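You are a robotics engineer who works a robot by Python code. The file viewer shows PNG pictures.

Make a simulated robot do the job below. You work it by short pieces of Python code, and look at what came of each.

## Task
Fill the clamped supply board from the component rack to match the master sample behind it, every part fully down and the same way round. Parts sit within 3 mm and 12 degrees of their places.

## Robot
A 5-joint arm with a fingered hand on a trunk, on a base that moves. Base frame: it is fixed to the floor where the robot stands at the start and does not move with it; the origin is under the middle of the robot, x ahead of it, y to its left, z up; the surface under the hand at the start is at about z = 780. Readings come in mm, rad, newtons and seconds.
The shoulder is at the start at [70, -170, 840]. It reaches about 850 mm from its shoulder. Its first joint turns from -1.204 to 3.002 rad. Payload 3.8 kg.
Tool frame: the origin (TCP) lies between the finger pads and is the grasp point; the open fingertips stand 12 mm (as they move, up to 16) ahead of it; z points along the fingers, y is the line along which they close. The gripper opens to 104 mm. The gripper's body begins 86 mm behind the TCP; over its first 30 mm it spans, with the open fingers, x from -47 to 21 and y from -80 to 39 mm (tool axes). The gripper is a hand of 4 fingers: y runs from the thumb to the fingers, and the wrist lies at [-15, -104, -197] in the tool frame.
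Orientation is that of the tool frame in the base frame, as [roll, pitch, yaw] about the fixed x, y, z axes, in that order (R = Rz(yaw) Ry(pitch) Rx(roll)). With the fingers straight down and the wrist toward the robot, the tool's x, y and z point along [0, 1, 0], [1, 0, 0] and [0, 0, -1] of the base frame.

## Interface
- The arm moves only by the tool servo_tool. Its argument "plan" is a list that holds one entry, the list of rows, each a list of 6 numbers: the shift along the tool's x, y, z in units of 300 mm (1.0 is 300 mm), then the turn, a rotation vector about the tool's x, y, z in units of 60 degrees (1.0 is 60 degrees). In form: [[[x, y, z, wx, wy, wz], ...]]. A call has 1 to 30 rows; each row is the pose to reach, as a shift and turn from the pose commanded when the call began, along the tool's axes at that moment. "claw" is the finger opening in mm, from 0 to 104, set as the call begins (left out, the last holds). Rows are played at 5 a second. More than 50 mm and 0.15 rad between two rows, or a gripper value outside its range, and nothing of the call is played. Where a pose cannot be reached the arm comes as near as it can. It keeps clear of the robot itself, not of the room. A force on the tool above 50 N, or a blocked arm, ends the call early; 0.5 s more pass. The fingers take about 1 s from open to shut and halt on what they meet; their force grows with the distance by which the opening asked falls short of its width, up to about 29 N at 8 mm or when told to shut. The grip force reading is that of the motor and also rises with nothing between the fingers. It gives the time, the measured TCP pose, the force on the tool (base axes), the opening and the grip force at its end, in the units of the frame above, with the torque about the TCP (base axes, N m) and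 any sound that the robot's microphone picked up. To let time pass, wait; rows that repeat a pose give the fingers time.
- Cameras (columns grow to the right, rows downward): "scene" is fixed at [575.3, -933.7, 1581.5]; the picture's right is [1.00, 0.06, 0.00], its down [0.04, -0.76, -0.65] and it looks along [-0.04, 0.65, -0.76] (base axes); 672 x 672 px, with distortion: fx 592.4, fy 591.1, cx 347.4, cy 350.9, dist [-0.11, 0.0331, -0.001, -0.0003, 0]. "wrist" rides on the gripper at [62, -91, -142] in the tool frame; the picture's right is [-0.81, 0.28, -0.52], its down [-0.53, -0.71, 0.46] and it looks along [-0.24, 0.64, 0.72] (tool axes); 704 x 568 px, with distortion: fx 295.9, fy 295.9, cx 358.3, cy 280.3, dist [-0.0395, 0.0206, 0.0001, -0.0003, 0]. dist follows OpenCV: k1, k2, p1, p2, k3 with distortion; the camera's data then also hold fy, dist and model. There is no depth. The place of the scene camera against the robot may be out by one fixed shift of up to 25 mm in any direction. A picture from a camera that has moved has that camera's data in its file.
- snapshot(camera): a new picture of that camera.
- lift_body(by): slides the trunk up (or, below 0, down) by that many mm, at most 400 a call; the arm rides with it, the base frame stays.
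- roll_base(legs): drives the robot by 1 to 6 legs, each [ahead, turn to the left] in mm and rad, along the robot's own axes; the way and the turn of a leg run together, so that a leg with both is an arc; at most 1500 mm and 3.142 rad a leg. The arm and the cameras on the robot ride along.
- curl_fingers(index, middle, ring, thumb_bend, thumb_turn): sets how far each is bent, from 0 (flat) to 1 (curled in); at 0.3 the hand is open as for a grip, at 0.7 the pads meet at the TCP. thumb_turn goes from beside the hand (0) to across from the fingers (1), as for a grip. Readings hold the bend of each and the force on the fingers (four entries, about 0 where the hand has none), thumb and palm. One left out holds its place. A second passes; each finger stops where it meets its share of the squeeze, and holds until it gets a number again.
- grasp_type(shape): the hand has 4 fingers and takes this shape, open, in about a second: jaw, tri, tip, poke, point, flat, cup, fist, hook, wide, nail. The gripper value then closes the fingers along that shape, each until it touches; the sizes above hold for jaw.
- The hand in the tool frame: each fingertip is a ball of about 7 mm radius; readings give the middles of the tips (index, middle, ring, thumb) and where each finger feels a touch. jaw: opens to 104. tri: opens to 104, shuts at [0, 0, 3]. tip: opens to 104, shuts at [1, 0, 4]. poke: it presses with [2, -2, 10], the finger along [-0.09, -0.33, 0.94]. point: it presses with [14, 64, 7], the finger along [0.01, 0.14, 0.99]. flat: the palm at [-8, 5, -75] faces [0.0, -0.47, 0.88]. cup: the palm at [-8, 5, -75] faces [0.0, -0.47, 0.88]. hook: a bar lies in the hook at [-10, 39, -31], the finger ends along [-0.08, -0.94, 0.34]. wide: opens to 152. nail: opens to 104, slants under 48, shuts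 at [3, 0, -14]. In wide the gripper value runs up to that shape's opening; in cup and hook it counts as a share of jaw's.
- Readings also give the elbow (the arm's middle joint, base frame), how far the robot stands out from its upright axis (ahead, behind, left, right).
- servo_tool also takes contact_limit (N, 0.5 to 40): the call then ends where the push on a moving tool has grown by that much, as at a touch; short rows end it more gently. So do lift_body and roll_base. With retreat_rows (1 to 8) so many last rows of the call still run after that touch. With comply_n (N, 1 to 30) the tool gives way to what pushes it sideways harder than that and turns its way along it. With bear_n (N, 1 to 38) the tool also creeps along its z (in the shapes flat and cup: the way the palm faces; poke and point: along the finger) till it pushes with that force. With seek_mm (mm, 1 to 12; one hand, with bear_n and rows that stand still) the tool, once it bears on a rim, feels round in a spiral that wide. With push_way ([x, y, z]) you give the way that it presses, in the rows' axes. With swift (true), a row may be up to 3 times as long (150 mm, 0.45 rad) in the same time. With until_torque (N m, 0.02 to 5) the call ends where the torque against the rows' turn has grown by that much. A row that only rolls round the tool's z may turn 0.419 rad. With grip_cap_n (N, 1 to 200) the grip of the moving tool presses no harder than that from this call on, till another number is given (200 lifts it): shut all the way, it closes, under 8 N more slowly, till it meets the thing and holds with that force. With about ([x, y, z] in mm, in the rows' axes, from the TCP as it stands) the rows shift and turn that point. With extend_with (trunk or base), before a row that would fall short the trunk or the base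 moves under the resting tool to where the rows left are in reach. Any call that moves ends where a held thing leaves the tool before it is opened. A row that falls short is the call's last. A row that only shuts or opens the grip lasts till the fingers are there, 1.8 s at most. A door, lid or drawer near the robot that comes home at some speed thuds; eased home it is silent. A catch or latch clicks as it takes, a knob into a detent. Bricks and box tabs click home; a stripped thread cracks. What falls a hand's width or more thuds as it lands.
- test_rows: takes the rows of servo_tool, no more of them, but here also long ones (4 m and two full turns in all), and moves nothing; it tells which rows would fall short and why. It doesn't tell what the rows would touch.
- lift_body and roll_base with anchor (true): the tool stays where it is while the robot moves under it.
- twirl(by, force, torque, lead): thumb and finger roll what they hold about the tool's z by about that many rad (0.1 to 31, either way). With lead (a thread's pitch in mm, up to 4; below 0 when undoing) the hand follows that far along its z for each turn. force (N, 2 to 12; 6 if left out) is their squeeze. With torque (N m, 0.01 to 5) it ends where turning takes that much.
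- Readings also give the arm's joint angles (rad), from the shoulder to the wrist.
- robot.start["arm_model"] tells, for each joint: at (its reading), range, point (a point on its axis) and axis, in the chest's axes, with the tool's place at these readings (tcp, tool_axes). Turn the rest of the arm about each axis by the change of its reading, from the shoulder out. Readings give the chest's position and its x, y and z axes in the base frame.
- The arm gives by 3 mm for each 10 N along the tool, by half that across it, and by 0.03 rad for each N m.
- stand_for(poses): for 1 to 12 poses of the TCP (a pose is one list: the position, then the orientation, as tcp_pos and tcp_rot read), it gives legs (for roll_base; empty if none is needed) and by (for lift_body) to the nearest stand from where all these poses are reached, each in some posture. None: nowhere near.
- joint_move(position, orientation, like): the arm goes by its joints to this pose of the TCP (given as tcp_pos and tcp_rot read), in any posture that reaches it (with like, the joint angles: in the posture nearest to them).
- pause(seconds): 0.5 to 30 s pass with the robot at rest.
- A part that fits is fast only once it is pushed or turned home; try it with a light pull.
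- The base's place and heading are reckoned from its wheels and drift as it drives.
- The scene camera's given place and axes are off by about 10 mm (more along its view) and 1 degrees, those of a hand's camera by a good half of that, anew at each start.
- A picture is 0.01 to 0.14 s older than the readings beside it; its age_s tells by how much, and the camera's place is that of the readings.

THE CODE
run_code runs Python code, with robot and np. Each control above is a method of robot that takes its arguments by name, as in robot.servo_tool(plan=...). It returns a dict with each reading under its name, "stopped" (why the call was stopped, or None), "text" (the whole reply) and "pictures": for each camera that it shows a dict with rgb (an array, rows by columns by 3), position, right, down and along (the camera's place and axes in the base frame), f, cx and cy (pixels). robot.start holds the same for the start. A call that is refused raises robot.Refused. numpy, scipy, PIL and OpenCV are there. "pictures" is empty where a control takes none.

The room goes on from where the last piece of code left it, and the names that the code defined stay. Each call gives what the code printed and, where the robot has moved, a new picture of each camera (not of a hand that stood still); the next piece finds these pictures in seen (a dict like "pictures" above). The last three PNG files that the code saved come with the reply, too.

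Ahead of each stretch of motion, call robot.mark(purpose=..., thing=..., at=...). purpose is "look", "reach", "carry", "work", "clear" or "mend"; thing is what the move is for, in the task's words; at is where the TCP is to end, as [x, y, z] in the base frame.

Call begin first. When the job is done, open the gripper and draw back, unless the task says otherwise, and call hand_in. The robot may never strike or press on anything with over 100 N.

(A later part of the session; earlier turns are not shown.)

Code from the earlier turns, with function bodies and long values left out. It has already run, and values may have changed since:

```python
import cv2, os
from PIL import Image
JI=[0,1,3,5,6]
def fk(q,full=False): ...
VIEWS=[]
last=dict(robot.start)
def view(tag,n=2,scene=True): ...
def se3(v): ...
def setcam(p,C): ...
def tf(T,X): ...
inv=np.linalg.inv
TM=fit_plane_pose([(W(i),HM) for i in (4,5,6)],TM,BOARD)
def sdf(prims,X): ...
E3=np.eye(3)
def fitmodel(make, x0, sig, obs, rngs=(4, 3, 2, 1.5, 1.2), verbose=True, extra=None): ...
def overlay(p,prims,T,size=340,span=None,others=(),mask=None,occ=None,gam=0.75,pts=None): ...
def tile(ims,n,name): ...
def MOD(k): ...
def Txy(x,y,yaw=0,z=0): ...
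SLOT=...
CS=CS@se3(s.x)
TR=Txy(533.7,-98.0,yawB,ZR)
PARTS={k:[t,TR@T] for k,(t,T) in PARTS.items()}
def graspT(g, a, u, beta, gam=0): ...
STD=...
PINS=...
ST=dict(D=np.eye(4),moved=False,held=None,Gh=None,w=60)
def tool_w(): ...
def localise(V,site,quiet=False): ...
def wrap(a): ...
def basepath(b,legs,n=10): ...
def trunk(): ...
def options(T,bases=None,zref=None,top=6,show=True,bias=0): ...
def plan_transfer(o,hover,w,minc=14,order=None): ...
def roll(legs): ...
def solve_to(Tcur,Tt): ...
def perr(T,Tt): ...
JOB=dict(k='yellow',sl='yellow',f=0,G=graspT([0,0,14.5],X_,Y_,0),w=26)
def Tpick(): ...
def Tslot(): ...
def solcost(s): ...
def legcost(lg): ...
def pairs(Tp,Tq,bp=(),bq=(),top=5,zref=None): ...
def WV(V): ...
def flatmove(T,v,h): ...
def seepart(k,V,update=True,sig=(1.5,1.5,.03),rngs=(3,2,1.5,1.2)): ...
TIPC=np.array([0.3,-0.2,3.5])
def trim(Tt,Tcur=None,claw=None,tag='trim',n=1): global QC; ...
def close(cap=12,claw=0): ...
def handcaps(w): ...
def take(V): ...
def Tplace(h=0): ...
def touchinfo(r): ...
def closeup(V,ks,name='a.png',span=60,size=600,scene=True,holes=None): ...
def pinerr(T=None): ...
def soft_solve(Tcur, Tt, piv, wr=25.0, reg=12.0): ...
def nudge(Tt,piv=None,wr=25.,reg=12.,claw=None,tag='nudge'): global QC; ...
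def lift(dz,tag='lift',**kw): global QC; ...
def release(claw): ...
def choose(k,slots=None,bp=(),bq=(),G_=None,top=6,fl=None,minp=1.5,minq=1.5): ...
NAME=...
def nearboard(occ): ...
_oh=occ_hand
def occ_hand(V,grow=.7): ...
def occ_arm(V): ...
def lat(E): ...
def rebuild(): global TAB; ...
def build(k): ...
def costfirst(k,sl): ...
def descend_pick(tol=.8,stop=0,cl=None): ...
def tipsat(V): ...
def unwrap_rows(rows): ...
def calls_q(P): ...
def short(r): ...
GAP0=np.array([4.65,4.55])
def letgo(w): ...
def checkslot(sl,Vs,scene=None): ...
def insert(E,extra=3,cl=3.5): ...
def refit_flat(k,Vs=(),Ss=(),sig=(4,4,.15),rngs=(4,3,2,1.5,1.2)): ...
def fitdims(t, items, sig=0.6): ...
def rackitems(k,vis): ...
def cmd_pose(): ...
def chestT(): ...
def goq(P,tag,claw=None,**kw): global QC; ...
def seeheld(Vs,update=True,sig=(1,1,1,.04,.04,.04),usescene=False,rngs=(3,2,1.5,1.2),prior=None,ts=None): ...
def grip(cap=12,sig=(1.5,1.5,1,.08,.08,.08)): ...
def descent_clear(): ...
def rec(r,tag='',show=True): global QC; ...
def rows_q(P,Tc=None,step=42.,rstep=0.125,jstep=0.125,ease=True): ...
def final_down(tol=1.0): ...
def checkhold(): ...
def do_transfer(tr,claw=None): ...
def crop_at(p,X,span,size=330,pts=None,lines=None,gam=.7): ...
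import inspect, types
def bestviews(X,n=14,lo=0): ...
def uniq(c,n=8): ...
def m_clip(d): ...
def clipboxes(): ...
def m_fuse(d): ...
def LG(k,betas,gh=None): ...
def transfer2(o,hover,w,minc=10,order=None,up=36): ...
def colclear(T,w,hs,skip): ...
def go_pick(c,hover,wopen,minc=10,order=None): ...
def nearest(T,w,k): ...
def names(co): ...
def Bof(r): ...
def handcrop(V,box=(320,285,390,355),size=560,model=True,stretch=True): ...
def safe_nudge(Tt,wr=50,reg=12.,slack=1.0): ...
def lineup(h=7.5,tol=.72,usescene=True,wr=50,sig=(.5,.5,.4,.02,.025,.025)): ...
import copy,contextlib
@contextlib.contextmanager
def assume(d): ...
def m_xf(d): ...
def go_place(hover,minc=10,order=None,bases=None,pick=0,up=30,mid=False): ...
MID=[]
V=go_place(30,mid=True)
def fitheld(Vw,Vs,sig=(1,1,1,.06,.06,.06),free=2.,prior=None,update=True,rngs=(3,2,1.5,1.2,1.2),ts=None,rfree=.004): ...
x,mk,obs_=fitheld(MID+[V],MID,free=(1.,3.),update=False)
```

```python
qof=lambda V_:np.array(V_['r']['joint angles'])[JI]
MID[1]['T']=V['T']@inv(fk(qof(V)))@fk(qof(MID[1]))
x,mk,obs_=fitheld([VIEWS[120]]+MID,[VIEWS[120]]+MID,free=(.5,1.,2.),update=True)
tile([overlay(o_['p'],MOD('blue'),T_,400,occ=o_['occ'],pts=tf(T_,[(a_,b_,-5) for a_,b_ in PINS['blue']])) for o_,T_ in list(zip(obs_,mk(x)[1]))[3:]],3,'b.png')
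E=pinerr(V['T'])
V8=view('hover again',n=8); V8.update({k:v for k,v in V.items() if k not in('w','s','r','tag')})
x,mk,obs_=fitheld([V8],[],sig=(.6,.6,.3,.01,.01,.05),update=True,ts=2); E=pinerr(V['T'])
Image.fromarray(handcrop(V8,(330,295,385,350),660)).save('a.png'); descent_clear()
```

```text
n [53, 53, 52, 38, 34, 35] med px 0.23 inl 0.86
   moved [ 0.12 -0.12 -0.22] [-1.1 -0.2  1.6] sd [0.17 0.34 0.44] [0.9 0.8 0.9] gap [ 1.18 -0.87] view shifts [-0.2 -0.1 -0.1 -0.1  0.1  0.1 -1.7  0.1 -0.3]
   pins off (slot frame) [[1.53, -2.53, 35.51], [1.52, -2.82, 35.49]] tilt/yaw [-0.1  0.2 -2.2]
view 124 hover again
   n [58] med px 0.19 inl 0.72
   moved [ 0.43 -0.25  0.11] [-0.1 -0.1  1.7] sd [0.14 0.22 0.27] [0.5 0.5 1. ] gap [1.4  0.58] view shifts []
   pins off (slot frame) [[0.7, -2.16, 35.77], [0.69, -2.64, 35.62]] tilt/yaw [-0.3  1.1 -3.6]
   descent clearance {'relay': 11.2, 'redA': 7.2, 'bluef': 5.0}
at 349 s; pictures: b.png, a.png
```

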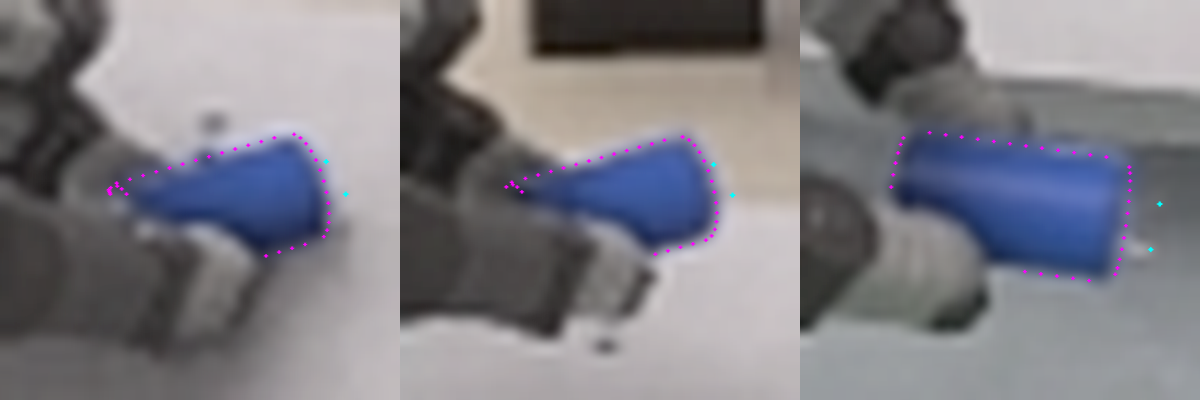

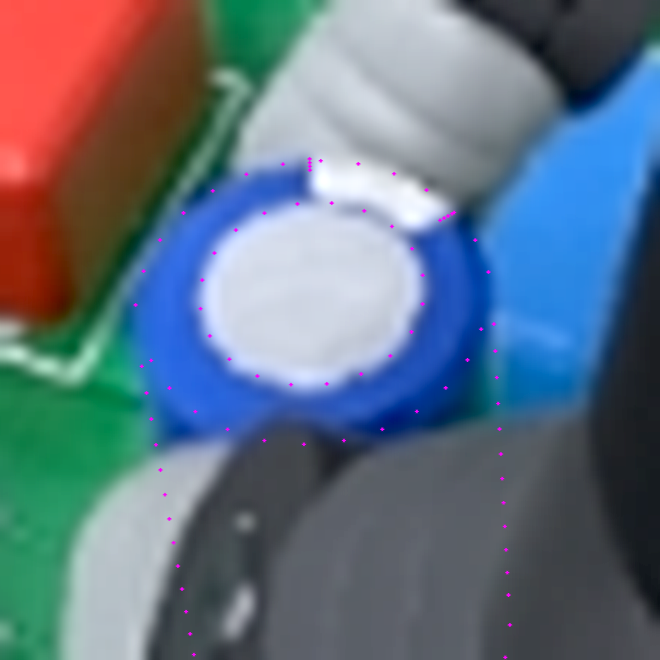

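```python
V,E=lineup(usescene=False,sig=(.3,.3,.2,.004,.004,.015))
if lat(E)<.8: V,E=insert(E,cl=3.)
closeup(V,['blue1'],span=50,holes=True); print(last['fingertips'],last['finger forces'])
```

```text
descent clearance {'relay': 11.2, 'redA': 7.2, 'bluef': 5.0}
nudge dq [-11.0, 22.7, 0.2, 45.2, -26.6] got [-7.0, 20.0, -3.0, 51.0, -33.0] dz -35.8 F [0.0, -0.2, -0.9] 
down t=350 tcp=[434.6, -471.3, 836.9] F=[0.2, 0.3, 0.2] w=14.1
view 125 over blueB
loc: rack 13 board 68 med 0.10 px; shift [-0.2  0.  -1.3] rot [-0.02  0.12 -0.07] tcp [ 441.9 -474.6  835.7]
   n [57] med px 0.20 inl 0.74
   in hand moved [-0.16 -0.01 -0.04] [-0.  -0.  -0.4] sd [0.1  0.15 0.18] [0.2 0.2 0.6] gap [1.42 0.45]
   pins off (slot frame) [[0.05, 0.18, 8.45], [0.05, 0.21, 8.52]] tilt/yaw [-0.1 -0.5  0.2]
insert t=352 tcp=[436.2, -472.1, 827.0] F=[-1.2, 0.4, 2.0] w=14.3 STOPPED: the force on the tool changed by as much as was asked; the commanded p
view 126 in blueB
   pins off (slot frame) [[0.64, 0.39, -0.44], [0.64, 0.45, -0.4]] tilt/yaw [-0.  -0.3  0.4]
   n [59, 0] med px 0.18 inl 0.80
   in hand moved [ 0.02 -0.05 -0.28] [-0.4 -1.1  0.1] sd [0.28 0.49 0.66] [1.2 1.2 0.9] gap [-0.14  0.21]
[[0.3, 11.9, 3.6], [-7.8, -1.7, -59.4], [-25.0, -5.8, -65.5], [1.5, -14.9, 3.1]] [11.2, 0.0, 0.1, 0.0, 11.1, 0.0]
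at 352 s; pictures: scene, wrist, a.png
```

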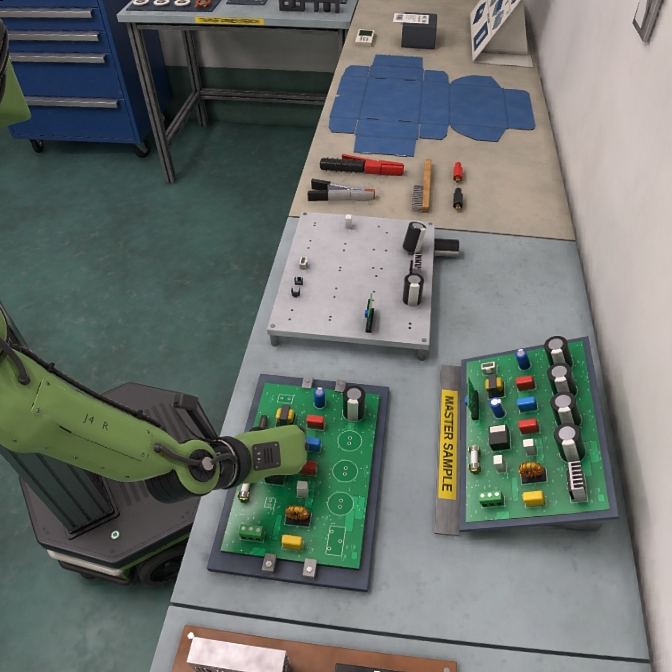

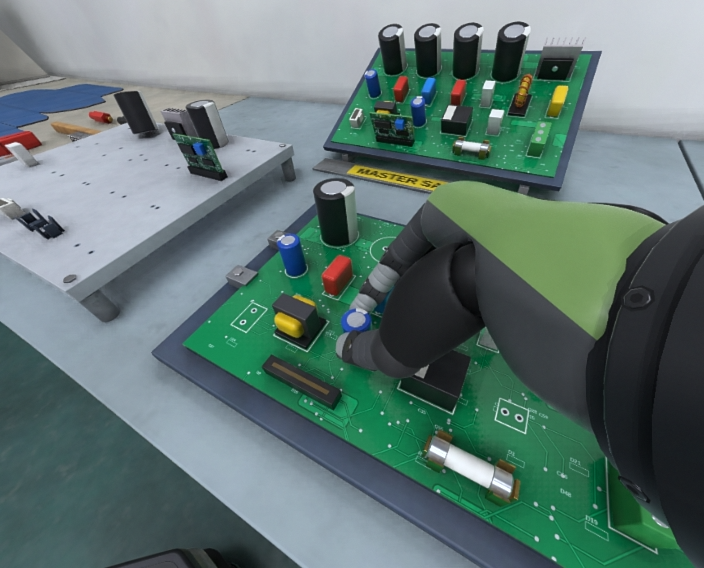

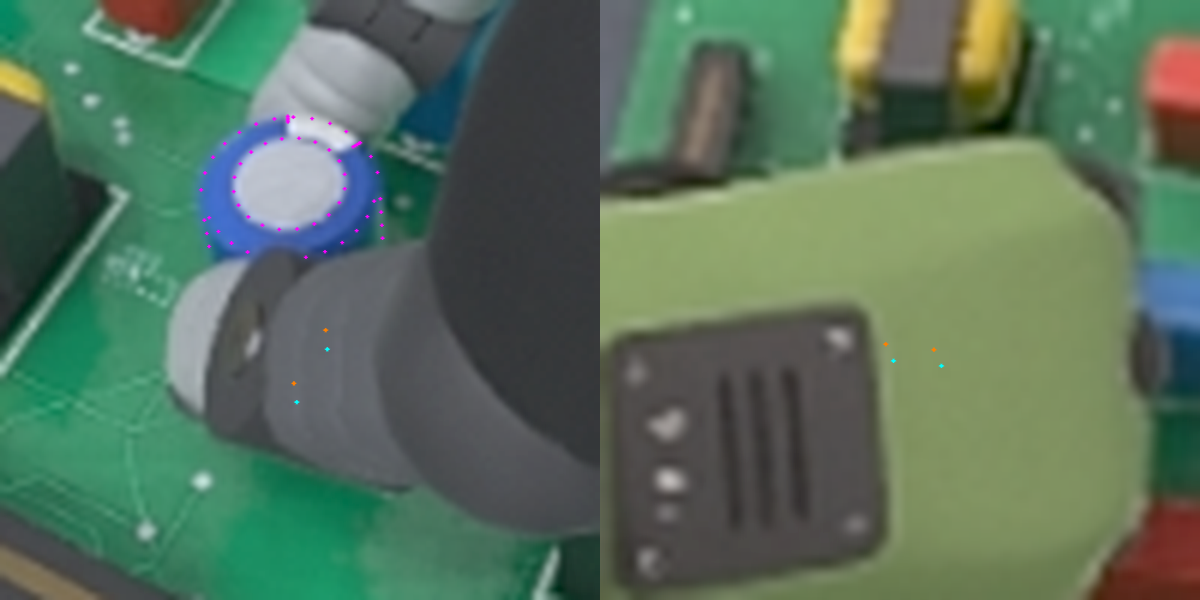

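```python
V=letgo(24)
print(MOD('white'),STD['white'])
def GG(k,idx,betas,hs,gams=(0,)):
    t=PARTS[k][0]; out=[]
    for i in idx:
        a_,w_,h_,ox=STD[t][i]
        for sg in(1,-1):
            for b in betas:
                for h in hs:
                    for g in gams: out.append(((i,sg,b,h,g),graspT([ox,0,h or h_],sg*a_,np.cross(E3[2],sg*a_),b,g),w_))
    return out
ch=choose('whiteS',['whiteB'],G_=GG('whiteS',(0,1),(-20,-10,0,15),(21,)),top=8)
```

```text
open t=353 tcp=[436.0, -471.9, 826.5] F=[0.0, 0.4, 0.2] w=23.8 EX {'mean force': [0.15, -0.01, 0.68]}
view 127 released blueB
blueB vs master place: mm [ 0.1 -0.1  0.6] deg [-0.3 -1.3 -1.2] sd [0.7 0.5 1. ]
[{'t': 'box', 'c': array([ 0.  ,  0.  , 12.86]), 'h': array([ 7.02,  5.98, 12.86]), 'r': 0.5, 'edge': True}] [(array([1., 0., 0.]), 14, 20, 0), (array([0., 1., 0.]), 12, 20, 0)]
0 c13.9 (1, -1, -10, 21, 0) whiteB f0 clr table 20.0 / bclips 5.8 | [ -62. -233.] h72 [-0.1   0.63  1.67 -1.29  1.53] z1349 -> [ -62. -233.] h27 [-0.86  1.21  1.56 -0.19  1.72] z1339
1 c14.1 (0, 1, 15, 21, 0) whiteB f0 clr table 20.0 / relay 3.0 | [ -62. -233.] h87 [-0.84  1.24  1.58 -0.23  1.07] z1357 -> [ -62. -233.] h66 [-0.9   0.76  0.36  1.24  0.32] z1376
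2 c14.5 (1, -1, -20, 21, 0) whiteB f0 clr table 20.0 / toroid 3.9 | [ -62. -233.] h69 [-0.15  0.63  1.72 -1.14  1.61] z1339 -> [ -62. -233.] h27 [-0.82  1.16  1.43  0.07  1.78] z1340
3 c15.0 (1, -1, 0, 21, 0) whiteB f0 clr table 20.0 / bclips 5.9 | [ -62. -233.] h75 [-0.05  0.64  1.63 -1.46  1.44] z1348 -> [ -62. -233.] h27 [-0.9   1.28  1.71 -0.46  1.7 ] z1326
4 c15.6 (0, 1, 0, 21, 0) whiteB f0 clr table 20.0 / relay 3.3 | [ -62. -233.] h72 [-0.9   1.82  1.67  0.06  1.62] z1242 -> [ -62. -233.] h21 [-1.08  1.85  1.31  0.87  0.84] z1227
5 c15.8 (0, 1, 0, 21, 0) whiteB f180 clr table 20.0 / relay 2.5 | [ -62. -233.] h87 [-0.92  1.38  1.44  0.13  1.38] z1340 -> [ -62. -233.] h21 [-0.02  0.6   1.49 -1.72  1.93] z1353
6 c16.2 (0, 1, -10, 21, 0) whiteB f180 clr table 20.0 / relay 2.5 | [ -62. -233.] h90 [-0.94  1.34  1.26  0.42  1.49] z1337 -> [ -62. -233.] h21 [-0.15  0.65  1.66 -1.67  2.1 ] z1332
7 c16.7 (0, 1, -20, 21, 0) whiteB f180 clr table 20.0 / relay 2.3 | [ -62. -233.] h99 [-0.92  1.18  0.93  0.79  1.56] z1344 -> [ -62. -233.] h27 [-0.38  0.74  1.7  -1.48  2.44] z1350
at 353 s; pictures: scene, wrist
```

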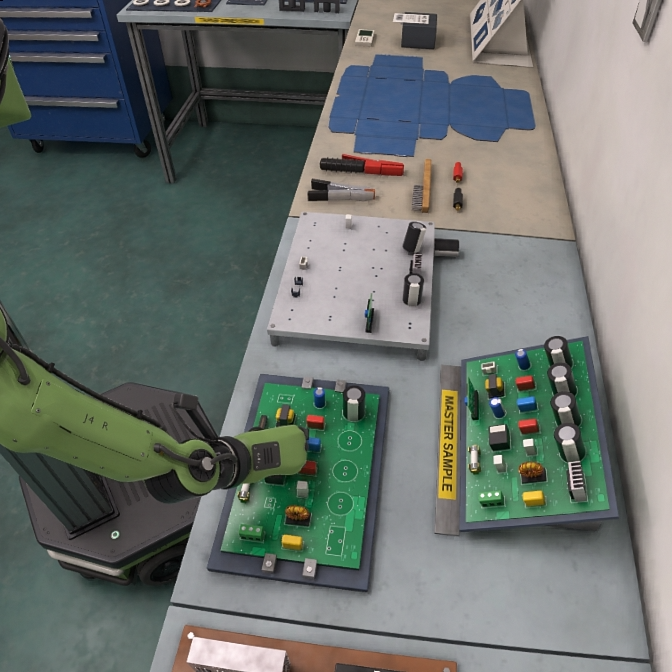

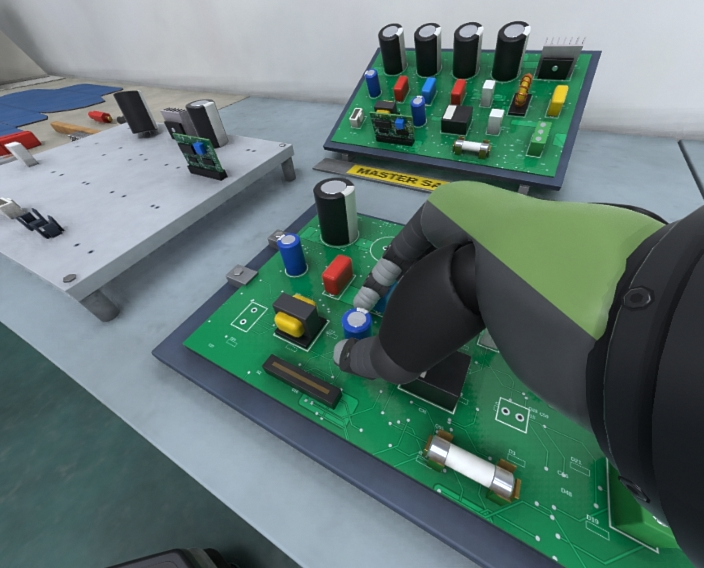

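```python
V=go_pick(ch[0],36,25); checkslot('blueB',[],[V]); seepart('whiteS',V,False); closeup(V,['whiteS'],span=60)
```

```text
transfer: trunk +46 to 1388, hover 39, order ba, clear (11.8, 'card', 7) rows 16 max tcp z 890
lift t=354 tcp=[434.9, -471.7, 870.3] F=[1.3, -0.2, -0.6] w=24.1
roll t=357 tcp=[481.7, -134.7, 872.9] F=[-0.9, 0.3, -0.4] w=24.1
arm t=360 tcp=[503.3, 28.7, 888.9] F=[0.8, -0.3, 0.1] w=25.2
view 128 hover whiteS
loc: rack 13 board 0 med 0.07 px; shift [-4.8 11.5 -0.7] rot [ 0.07 -0.05  1.08] tcp [505.   37.6 889.4]
err mm [-1.19  4.78 38.71] deg [-0.04  0.05  0.55]
blueB vs master place: mm [0.3 0.3 0.3] deg [ 0.5 -0.2  2.5] sd [0.3 0.9 1.5]
whiteS seen off by [ 0.05 -0.57] 0.2 deg sd [0.24 0.18]
at 360 s; pictures: scene, wrist, a.png
```

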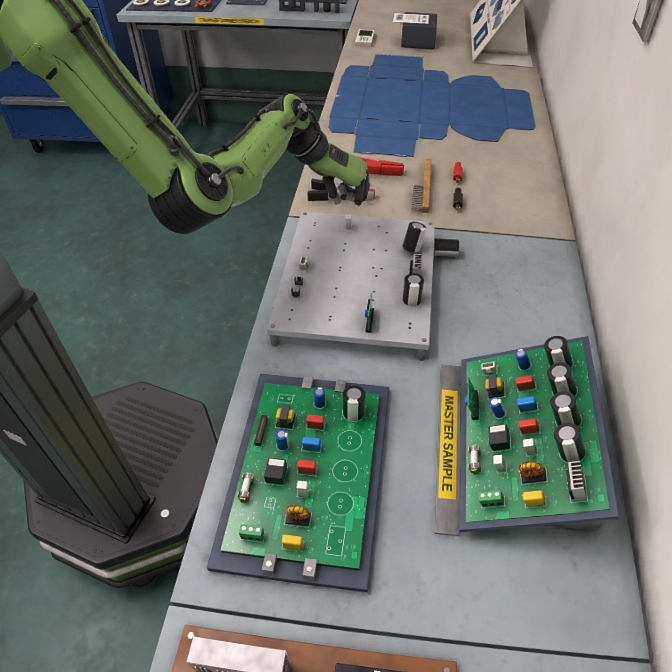

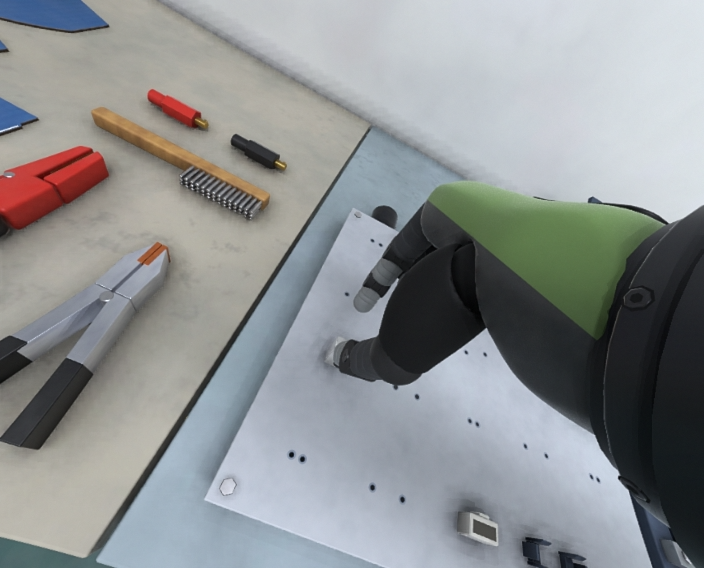

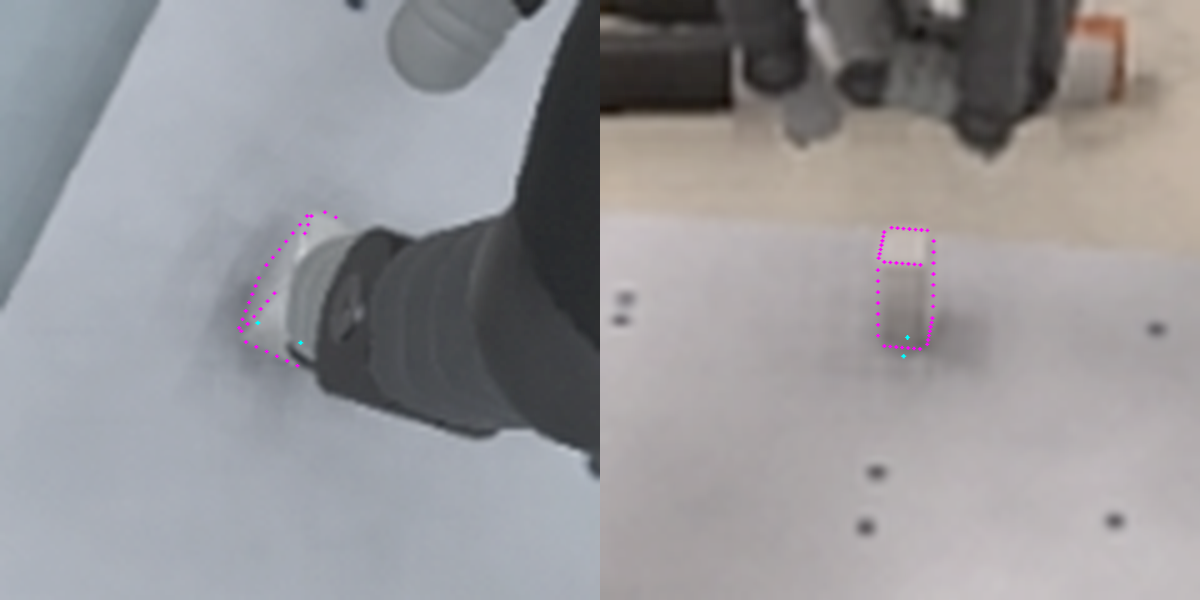

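```python
V=descend_pick(stop=0,cl=3); seepart('whiteS',V,False)
e=V['T'][:3,3]-Tpick()[:3,3]; JOB['ts']=1.5
if np.abs(e).max()<2 and not last['stopped']: V=grip(12)
closeup(V,['whiteS'],span=50)
```

```text
nudge dq [-11.4, 5.5, -1.4, 5.5, 15.9] got [-7.0, 5.0, -3.0, 5.0, 13.0] dz -36.3 F [0.5, 0.4, -0.2] 
down t=364 tcp=[504.1, 24.5, 851.4] F=[-0.6, 0.0, -0.1] w=25.2
view 129 at whiteS
loc: rack 12 board 0 med 0.07 px; shift [ 0.8 -0.2 -0.3] rot [-0.03  0.01 -0.03] tcp [506.8  32.9 851.2]
err mm [0.7  0.09 0.48] deg [-0.06 -0.06  0.  ]
   tips in part frame [[0.2, -20.0, 20.2], [0.2, 18.9, 21.6]] above rack [20.2 21.6] ff [0.0, 0.1, 0.1, 0.0, 0.0, 0.0]
whiteS seen off by [-0.27 -0.06] -0.4 deg sd [0.12 0.09]
close t=365 tcp=[503.6, 24.1, 851.2] F=[0.4, 0.0, 0.2] w=9.4 EX {'mean force': [0.34, 0.1, 0.39]}
   tips [1.7, 7.4, 4.3] [-0.3, -13.1, 2.4] ff [10.9, 0.0, 0.1, 0.0, 10.2, 0.0] bend [0.69, 0.96, 0.98, 0.65, 1.0]
view 130 grip whiteS
   n [24, 19] med px 0.19 inl 0.67
   in hand moved [-0.57 -1.16  0.83] [ 0.   0.7 -3.2] sd [0.25 0.62 0.67] [2.1 0.7 2.2] gap [-1.5   0.92]
   tips in part frame [[1.2, -9.1, 21.6], [0.0, 11.4, 23.3]] above rack [20.8 22.3] ff [10.9, 0.0, 0.1, 0.0, 10.2, 0.0]
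at 365 s; pictures: scene, wrist, a.png
```

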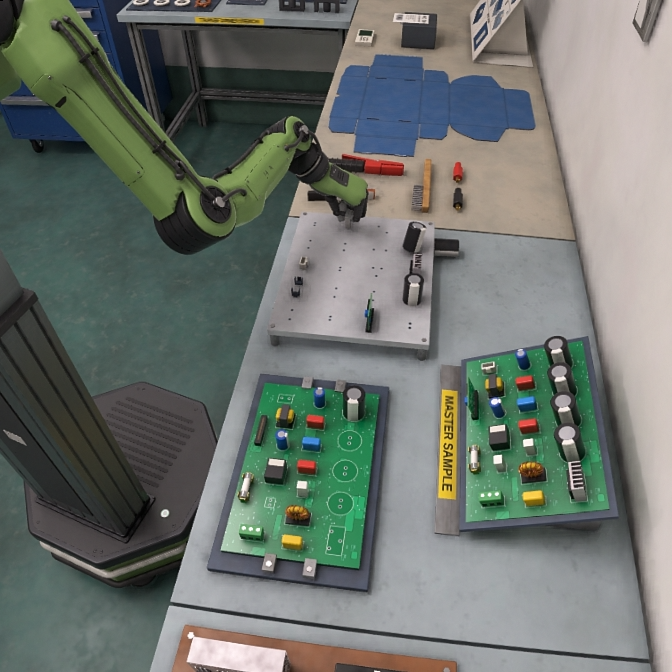

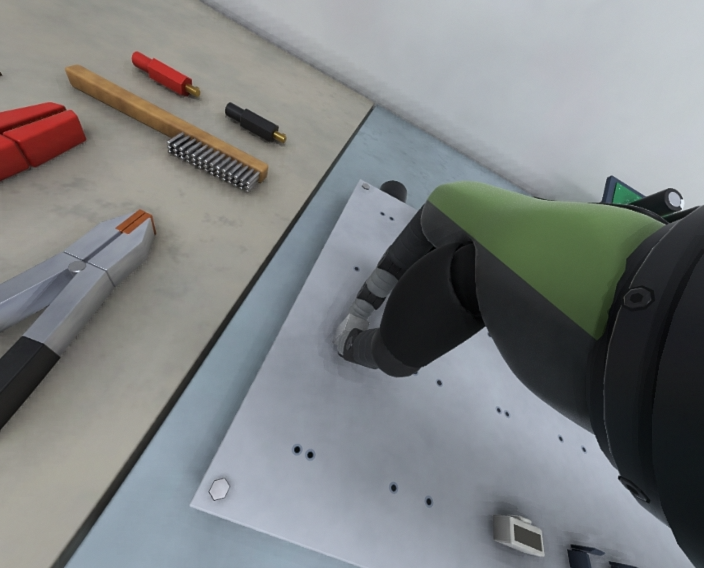

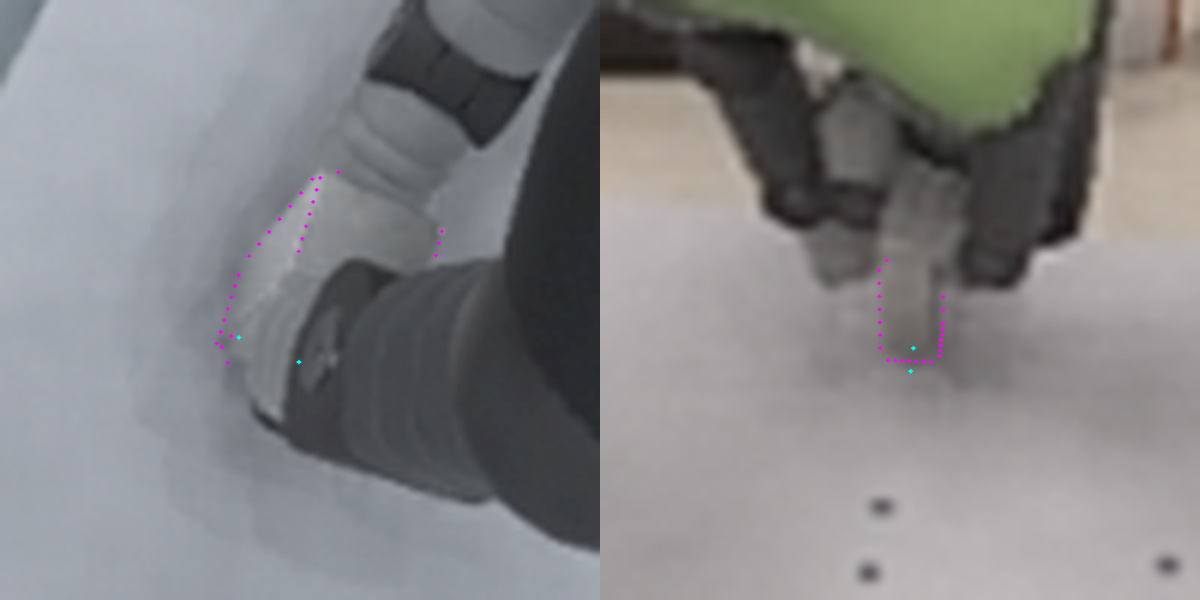

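```python
V=go_place(30,mid=True); seeheld([V],True,usescene=True,sig=(1.5,1.5,1.5,.08,.08,.08)); E=pinerr(); closeup(V,['whiteS'],span=50,holes=True); print(last['fingertips'],last['finger forces'],last['touch']); descent_clear()
tile([crop_at(setcam(m['s'],CS),tf(m['T']@inv(ST['Gh']),[0,0,14]),24,400) for m in MID]+[cv2.resize(handcrop(m,(315,290,385,360),400,False),(400,400)) for m in MID],len(MID),'b.png')
```

```text
0 c5.7 base [ -60. -231.] h27 q [-0.87  1.21  1.59 -0.26  1.77] z1340 dq0.072 dz13 [[0.0, -0.79]]
1 c5.8 base [ -60. -231.] h30 q [-0.83  1.11  1.49 -0.21  1.7 ] z1366 dq0.075 dz15 [[0.0, -0.74]]
transfer: trunk +60 to 1413, hover 73, order ba, clear (12.0, 'card', 5) rows 10 max tcp z 912
   column {'table': 20.0, 'rack': 20.0}
lift t=366 tcp=[506.9, 25.3, 910.8] F=[-0.4, -0.1, -0.2] w=9.2
view 131 mid lifted
roll t=369 tcp=[520.1, -444.8, 911.5] F=[0.4, 0.9, -0.4] w=9.1
view 132 mid turned
arm t=372 tcp=[429.4, -566.4, 899.7] F=[0.3, 0.0, -0.6] w=8.7
view 133 mid high
lower t=373 tcp=[429.6, -565.6, 855.3] F=[-0.8, 0.5, 0.2] w=8.7
view 134 hover slot whiteB
loc: rack 1 board 111 med 0.11 px; shift [ -5.9 -11.    0.6] rot [ 0.03  0.04 -1.11] tcp [ 438.  -568.6  856.1]
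   n [28, 0] med px 0.09 inl 0.89
   in hand moved [ 0.25 -0.04 -0.12] [-1.2 -1.   2.1] sd [0.38 0.68 0.96] [1.3 0.5 1.3] gap [-0.14  0.83]
   pins off (slot frame) [[1.84, -1.18, 30.5], [1.84, -1.43, 30.38]] tilt/yaw [-0.7  0.9 -1.9]
[[0.9, 8.8, 3.8], [-8.6, -3.4, -57.8], [-24.6, -4.4, -66.0], [0.4, -13.1, 1.5]] [10.4, 0.0, 0.0, 0.0, 10.3, 0.0] [[0.9, 4.3, 3.2], None, None, [-0.4, -7.2, 2.1]]
   descent clearance {'bclips': 8.4, 'toroid': 6.2}
at 373 s; pictures: scene, wrist, a.png, b.png
```

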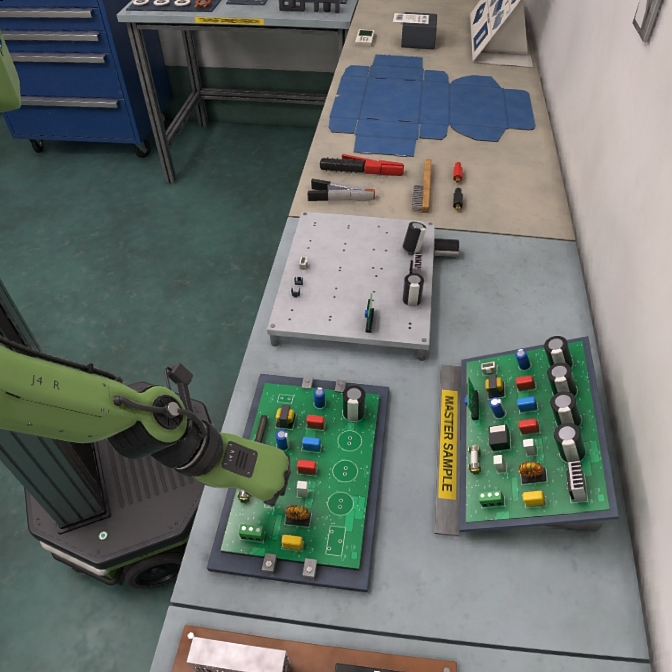

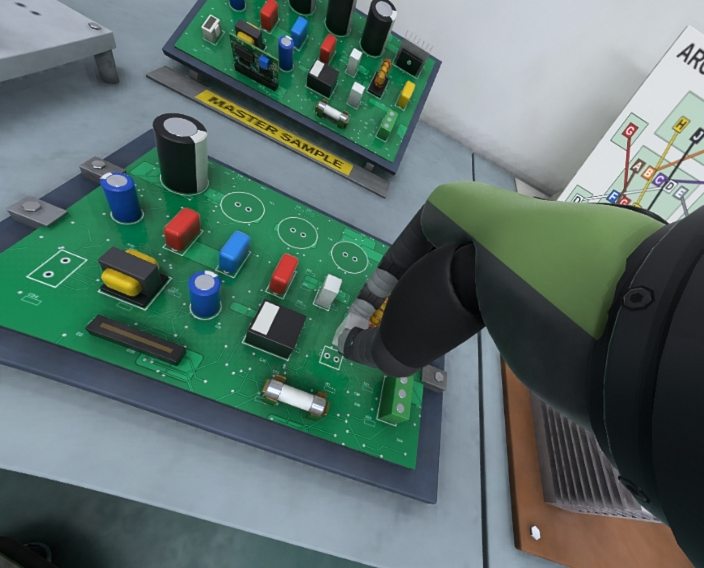

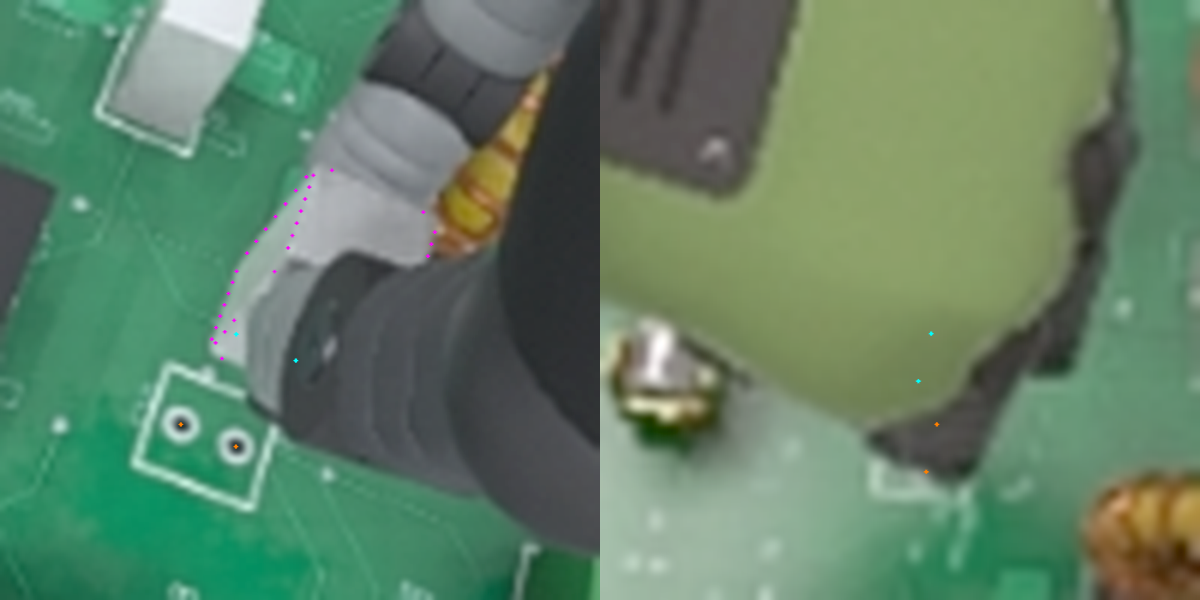

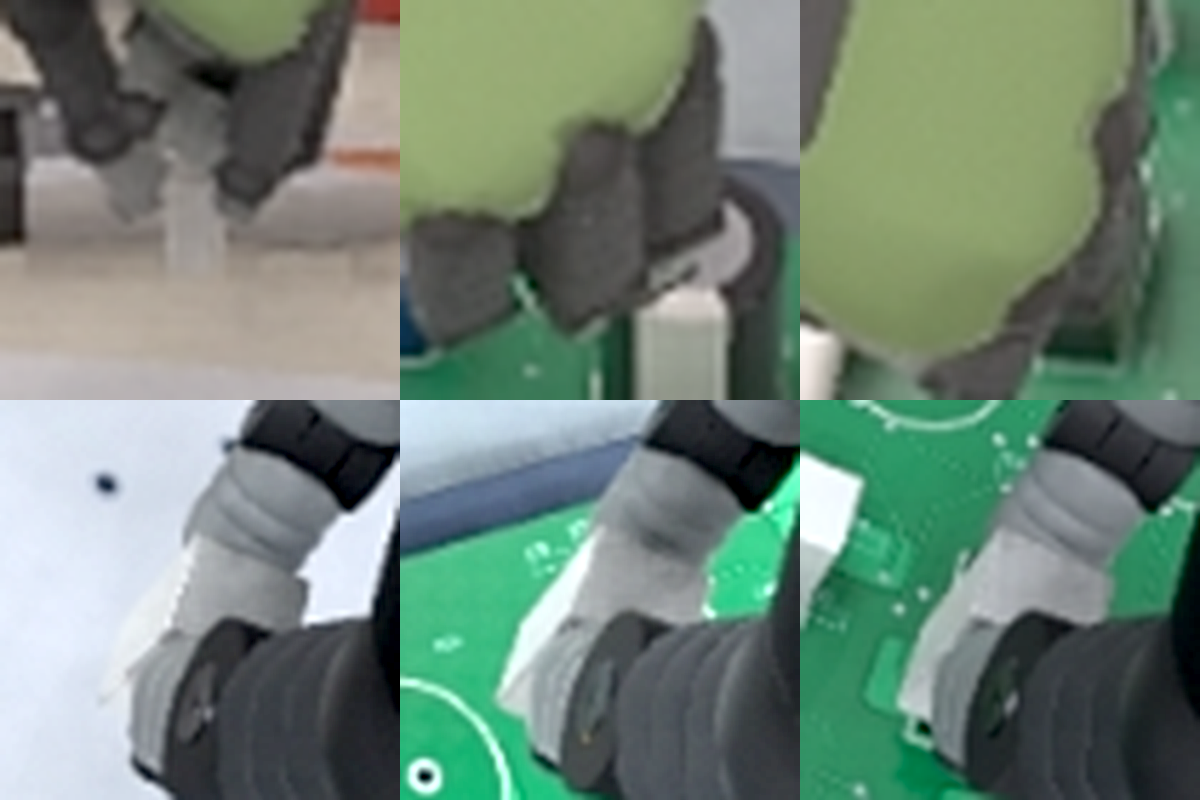

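```python
x,mk,obs_=fitheld([MID[1],MID[2],V],[MID[0]],sig=(1.5,2,.3,.08,.05,.08),free=1.5,prior=JOB['G0'],ts=.8); E=pinerr(V['T'])
tile([handcrop(V_,(320,295,385,360),500) for V_ in (MID[1],V)],2,'a.png')
```

```text
n [31, 29, 31, 18] med px 0.18 inl 0.90
   moved [-0.05 -1.67  0.02] [-1.5  0.  -0.4] sd [0.12 0.24 0.28] [0.7 0.3 0.7] gap [0.3  0.37] view shifts [-1.9 -0.6 -0.6]
   pins off (slot frame) [[2.17, -0.77, 31.21], [2.16, -1.12, 31.16]] tilt/yaw [-0.9  0.5 -2.7]
at 373 s; pictures: a.png
```

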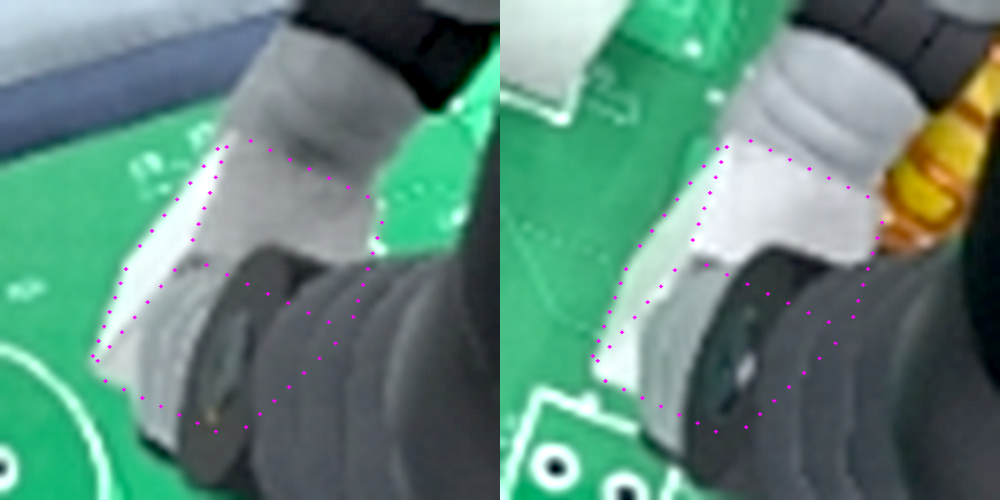

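```python
V,E=lineup(usescene=False,sig=(.25,.25,.15,.01,.01,.015))
if lat(E)<.8: V,E=insert(E,cl=3.)
closeup(V,['whiteS'],span=50,holes=True); print(last['fingertips'],last['finger forces'])
```

```text
descent clearance {'bclips': 8.3, 'toroid': 5.4, 'whiteL': 11.9}
nudge dq [-19.9, 27.2, -17.4, 53.4, -0.2] got [-18.0, 25.0, -18.0, 51.0, -5.0] dz -25.9 F [-0.2, 0.5, -0.5] 
down t=374 tcp=[429.5, -567.9, 832.9] F=[-0.2, -0.6, 0.1] w=8.7
view 135 over whiteB
loc: rack 0 board 102 med 0.12 px; shift [-1.2  0.1  0.1] rot [ 0.06  0.09 -0.07] tcp [ 436.7 -570.8  833.2]
   n [32] med px 0.10 inl 0.91
   in hand moved [-0.05 -0.01 -0.01] [ 0.1 -0.  -0.1] sd [0.09 0.16 0.14] [0.5 0.4 0.7] gap [0.31 0.37]
   pins off (slot frame) [[-0.26, 0.63, 8.34], [-0.26, 0.61, 8.26]] tilt/yaw [-0.3  0.6 -0.1]
insert t=376 tcp=[430.8, -567.9, 823.3] F=[0.5, 0.2, 1.4] w=8.8 STOPPED: the force on the tool changed by as much as was asked; the commanded p
view 136 in whiteB
   pins off (slot frame) [[-0.21, 0.04, -0.91], [-0.21, 0.02, -0.98]] tilt/yaw [-0.4  0.5 -0.1]
   n [23, 0] med px 0.12 inl 0.87
   in hand moved [-0.05  0.17 -0.18] [-0.4  0.2  0. ] sd [0.29 0.52 0.71] [2.1 0.9 1.3] gap [0.13 0.52]
[[0.9, 8.8, 3.8], [-8.6, -3.4, -57.8], [-24.6, -4.4, -66.0], [0.4, -13.1, 1.5]] [10.9, 0.0, 0.0, 0.0, 10.8, 0.0]
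at 376 s; pictures: scene, wrist, a.png
```

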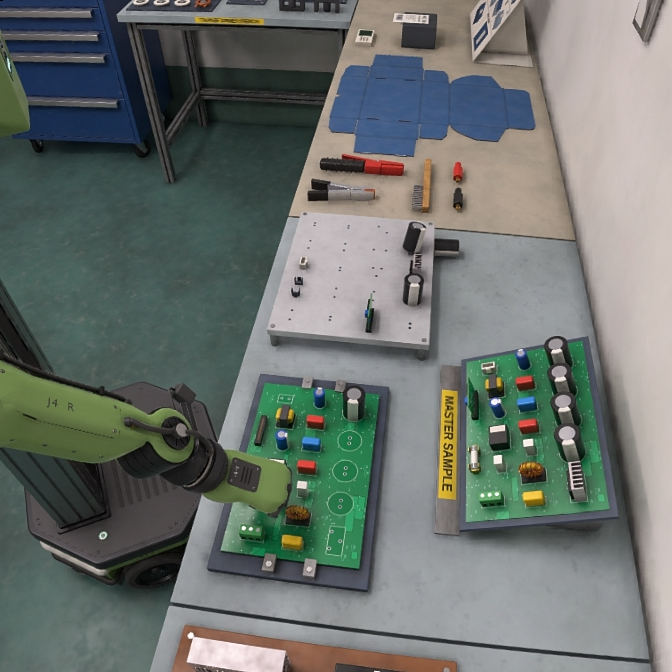

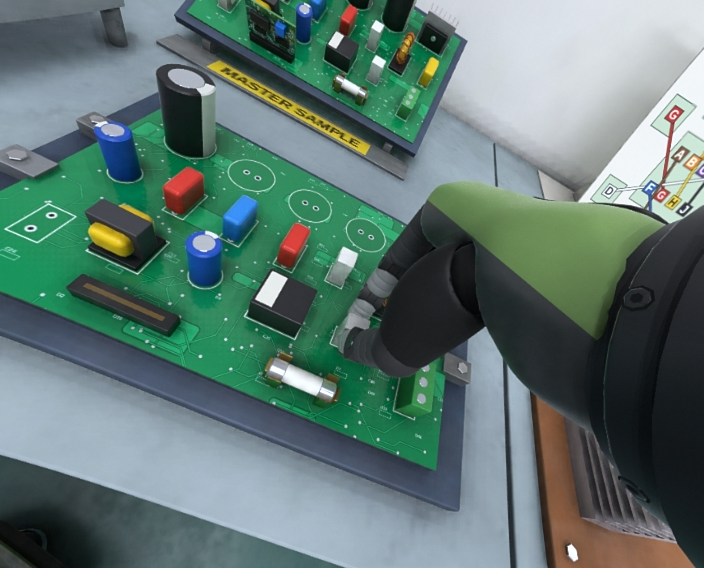

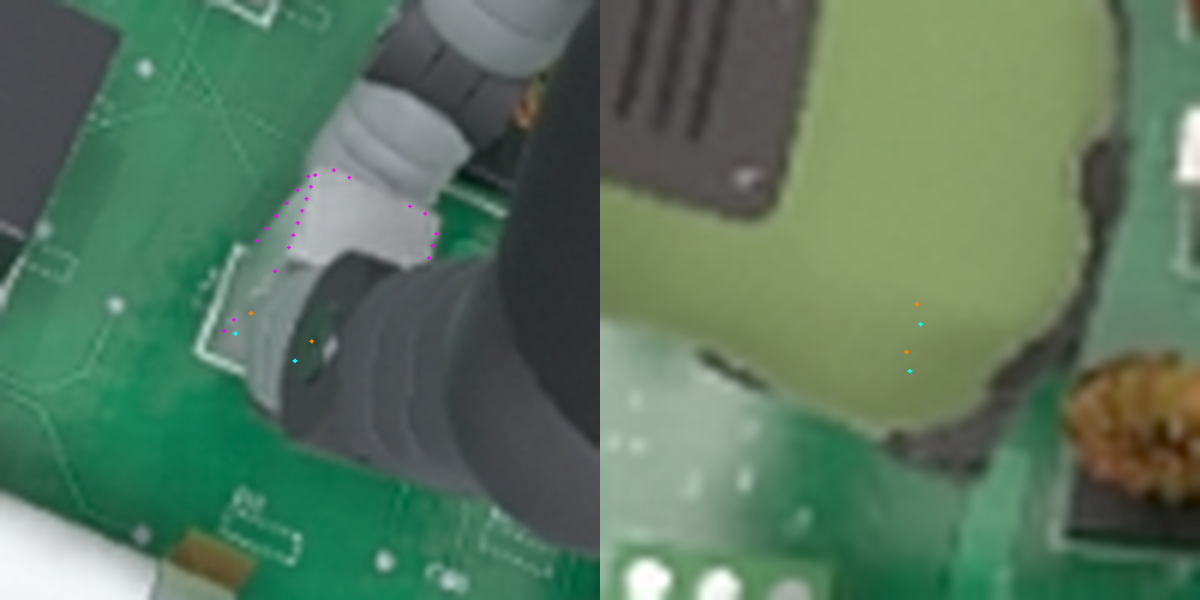

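```python
V=letgo(19)
PARTS['conn'][1]=TR@Txy(-105,0,90,0)
refit_flat('conn',[VIEWS[i] for i in(77,78,86,87,94,102,118,119)],[],sig=(.5,.5,.02),rngs=(2,1.5,1.2))
Tm_=TM@SLOT['conn'][1]
ims=[overlay(WV(VIEWS[i]),MOD('conn'),PARTS['conn'][1],330) for i in(78,87,94,118)]+[overlay(WV(VIEWS[i]),MOD('conn'),Tm_,330) for i in(6,99,109,117) ]
tile(ims,4,'a.png')
ch=choose('conn',['conn'],G_=GG('conn',(0,),(-20,-10,0,15,25),(10.5,)),top=6)
```

```text
open t=378 tcp=[430.8, -567.5, 824.6] F=[0.5, 0.6, 0.2] w=18.8 EX {'mean force': [0.08, 0.03, 0.4]}
view 137 released whiteB
whiteB vs master place: mm [-0.2  0.2 -0.4] deg [0.4 0.3 0.9] sd [0.3 0.8 1.2]
conn moved [-0.26 -0.19] 0.3 deg sd [0.02 0.03]
0 c11.4 (0, 1, 15, 10.5, 0) conn f0 clr rclips 8.6 / blue2 10.5 | [ -60. -233.] h66 [-0.89  1.36  2.08 -0.48  0.91] z1292 -> [ -60. -233.] h42 [-0.65  0.91  2.11 -1.35  1.32] z1290
1 c12.6 (0, 1, -10, 10.5, 0) conn f0 clr rclips 8.7 / blue2 7.7 | [ -60. -233.] h57 [-0.91  1.86  1.92  0.11  1.54] z1226 -> [ -60. -233.] h30 [-0.94  1.6   2.21 -0.86  2.17] z1224
2 c13.3 (0, 1, 25, 10.5, 0) conn f0 clr rclips 8.2 / blue2 12.1 | [ -60. -233.] h63 [-0.79  1.29  2.24 -0.73  0.7 ] z1254 -> [ -60. -233.] h45 [-0.63  0.94  2.19 -1.61  1.26] z1259
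3 c13.7 (0, 1, 0, 10.5, 0) conn f0 clr rclips 8.8 / blue2 8.5 | [ -60. -233.] h72 [-0.98  1.34  1.81 -0.08  1.13] z1334 -> [ -60. -233.] h36 [-0.56  0.73  1.87 -0.91  1.21] z1356
4 c16.1 (0, 1, -20, 10.5, 0) conn f0 clr rclips 8.4 / xfmr 2.2 | [ -60. -233.] h60 [-0.93  1.79  1.77  0.36  1.62] z1231 -> [ -60. -233.] h27 [-0.84  1.43  2.14 -0.64  2.05] z1226
at 378 s; pictures: scene, wrist, a.png
```

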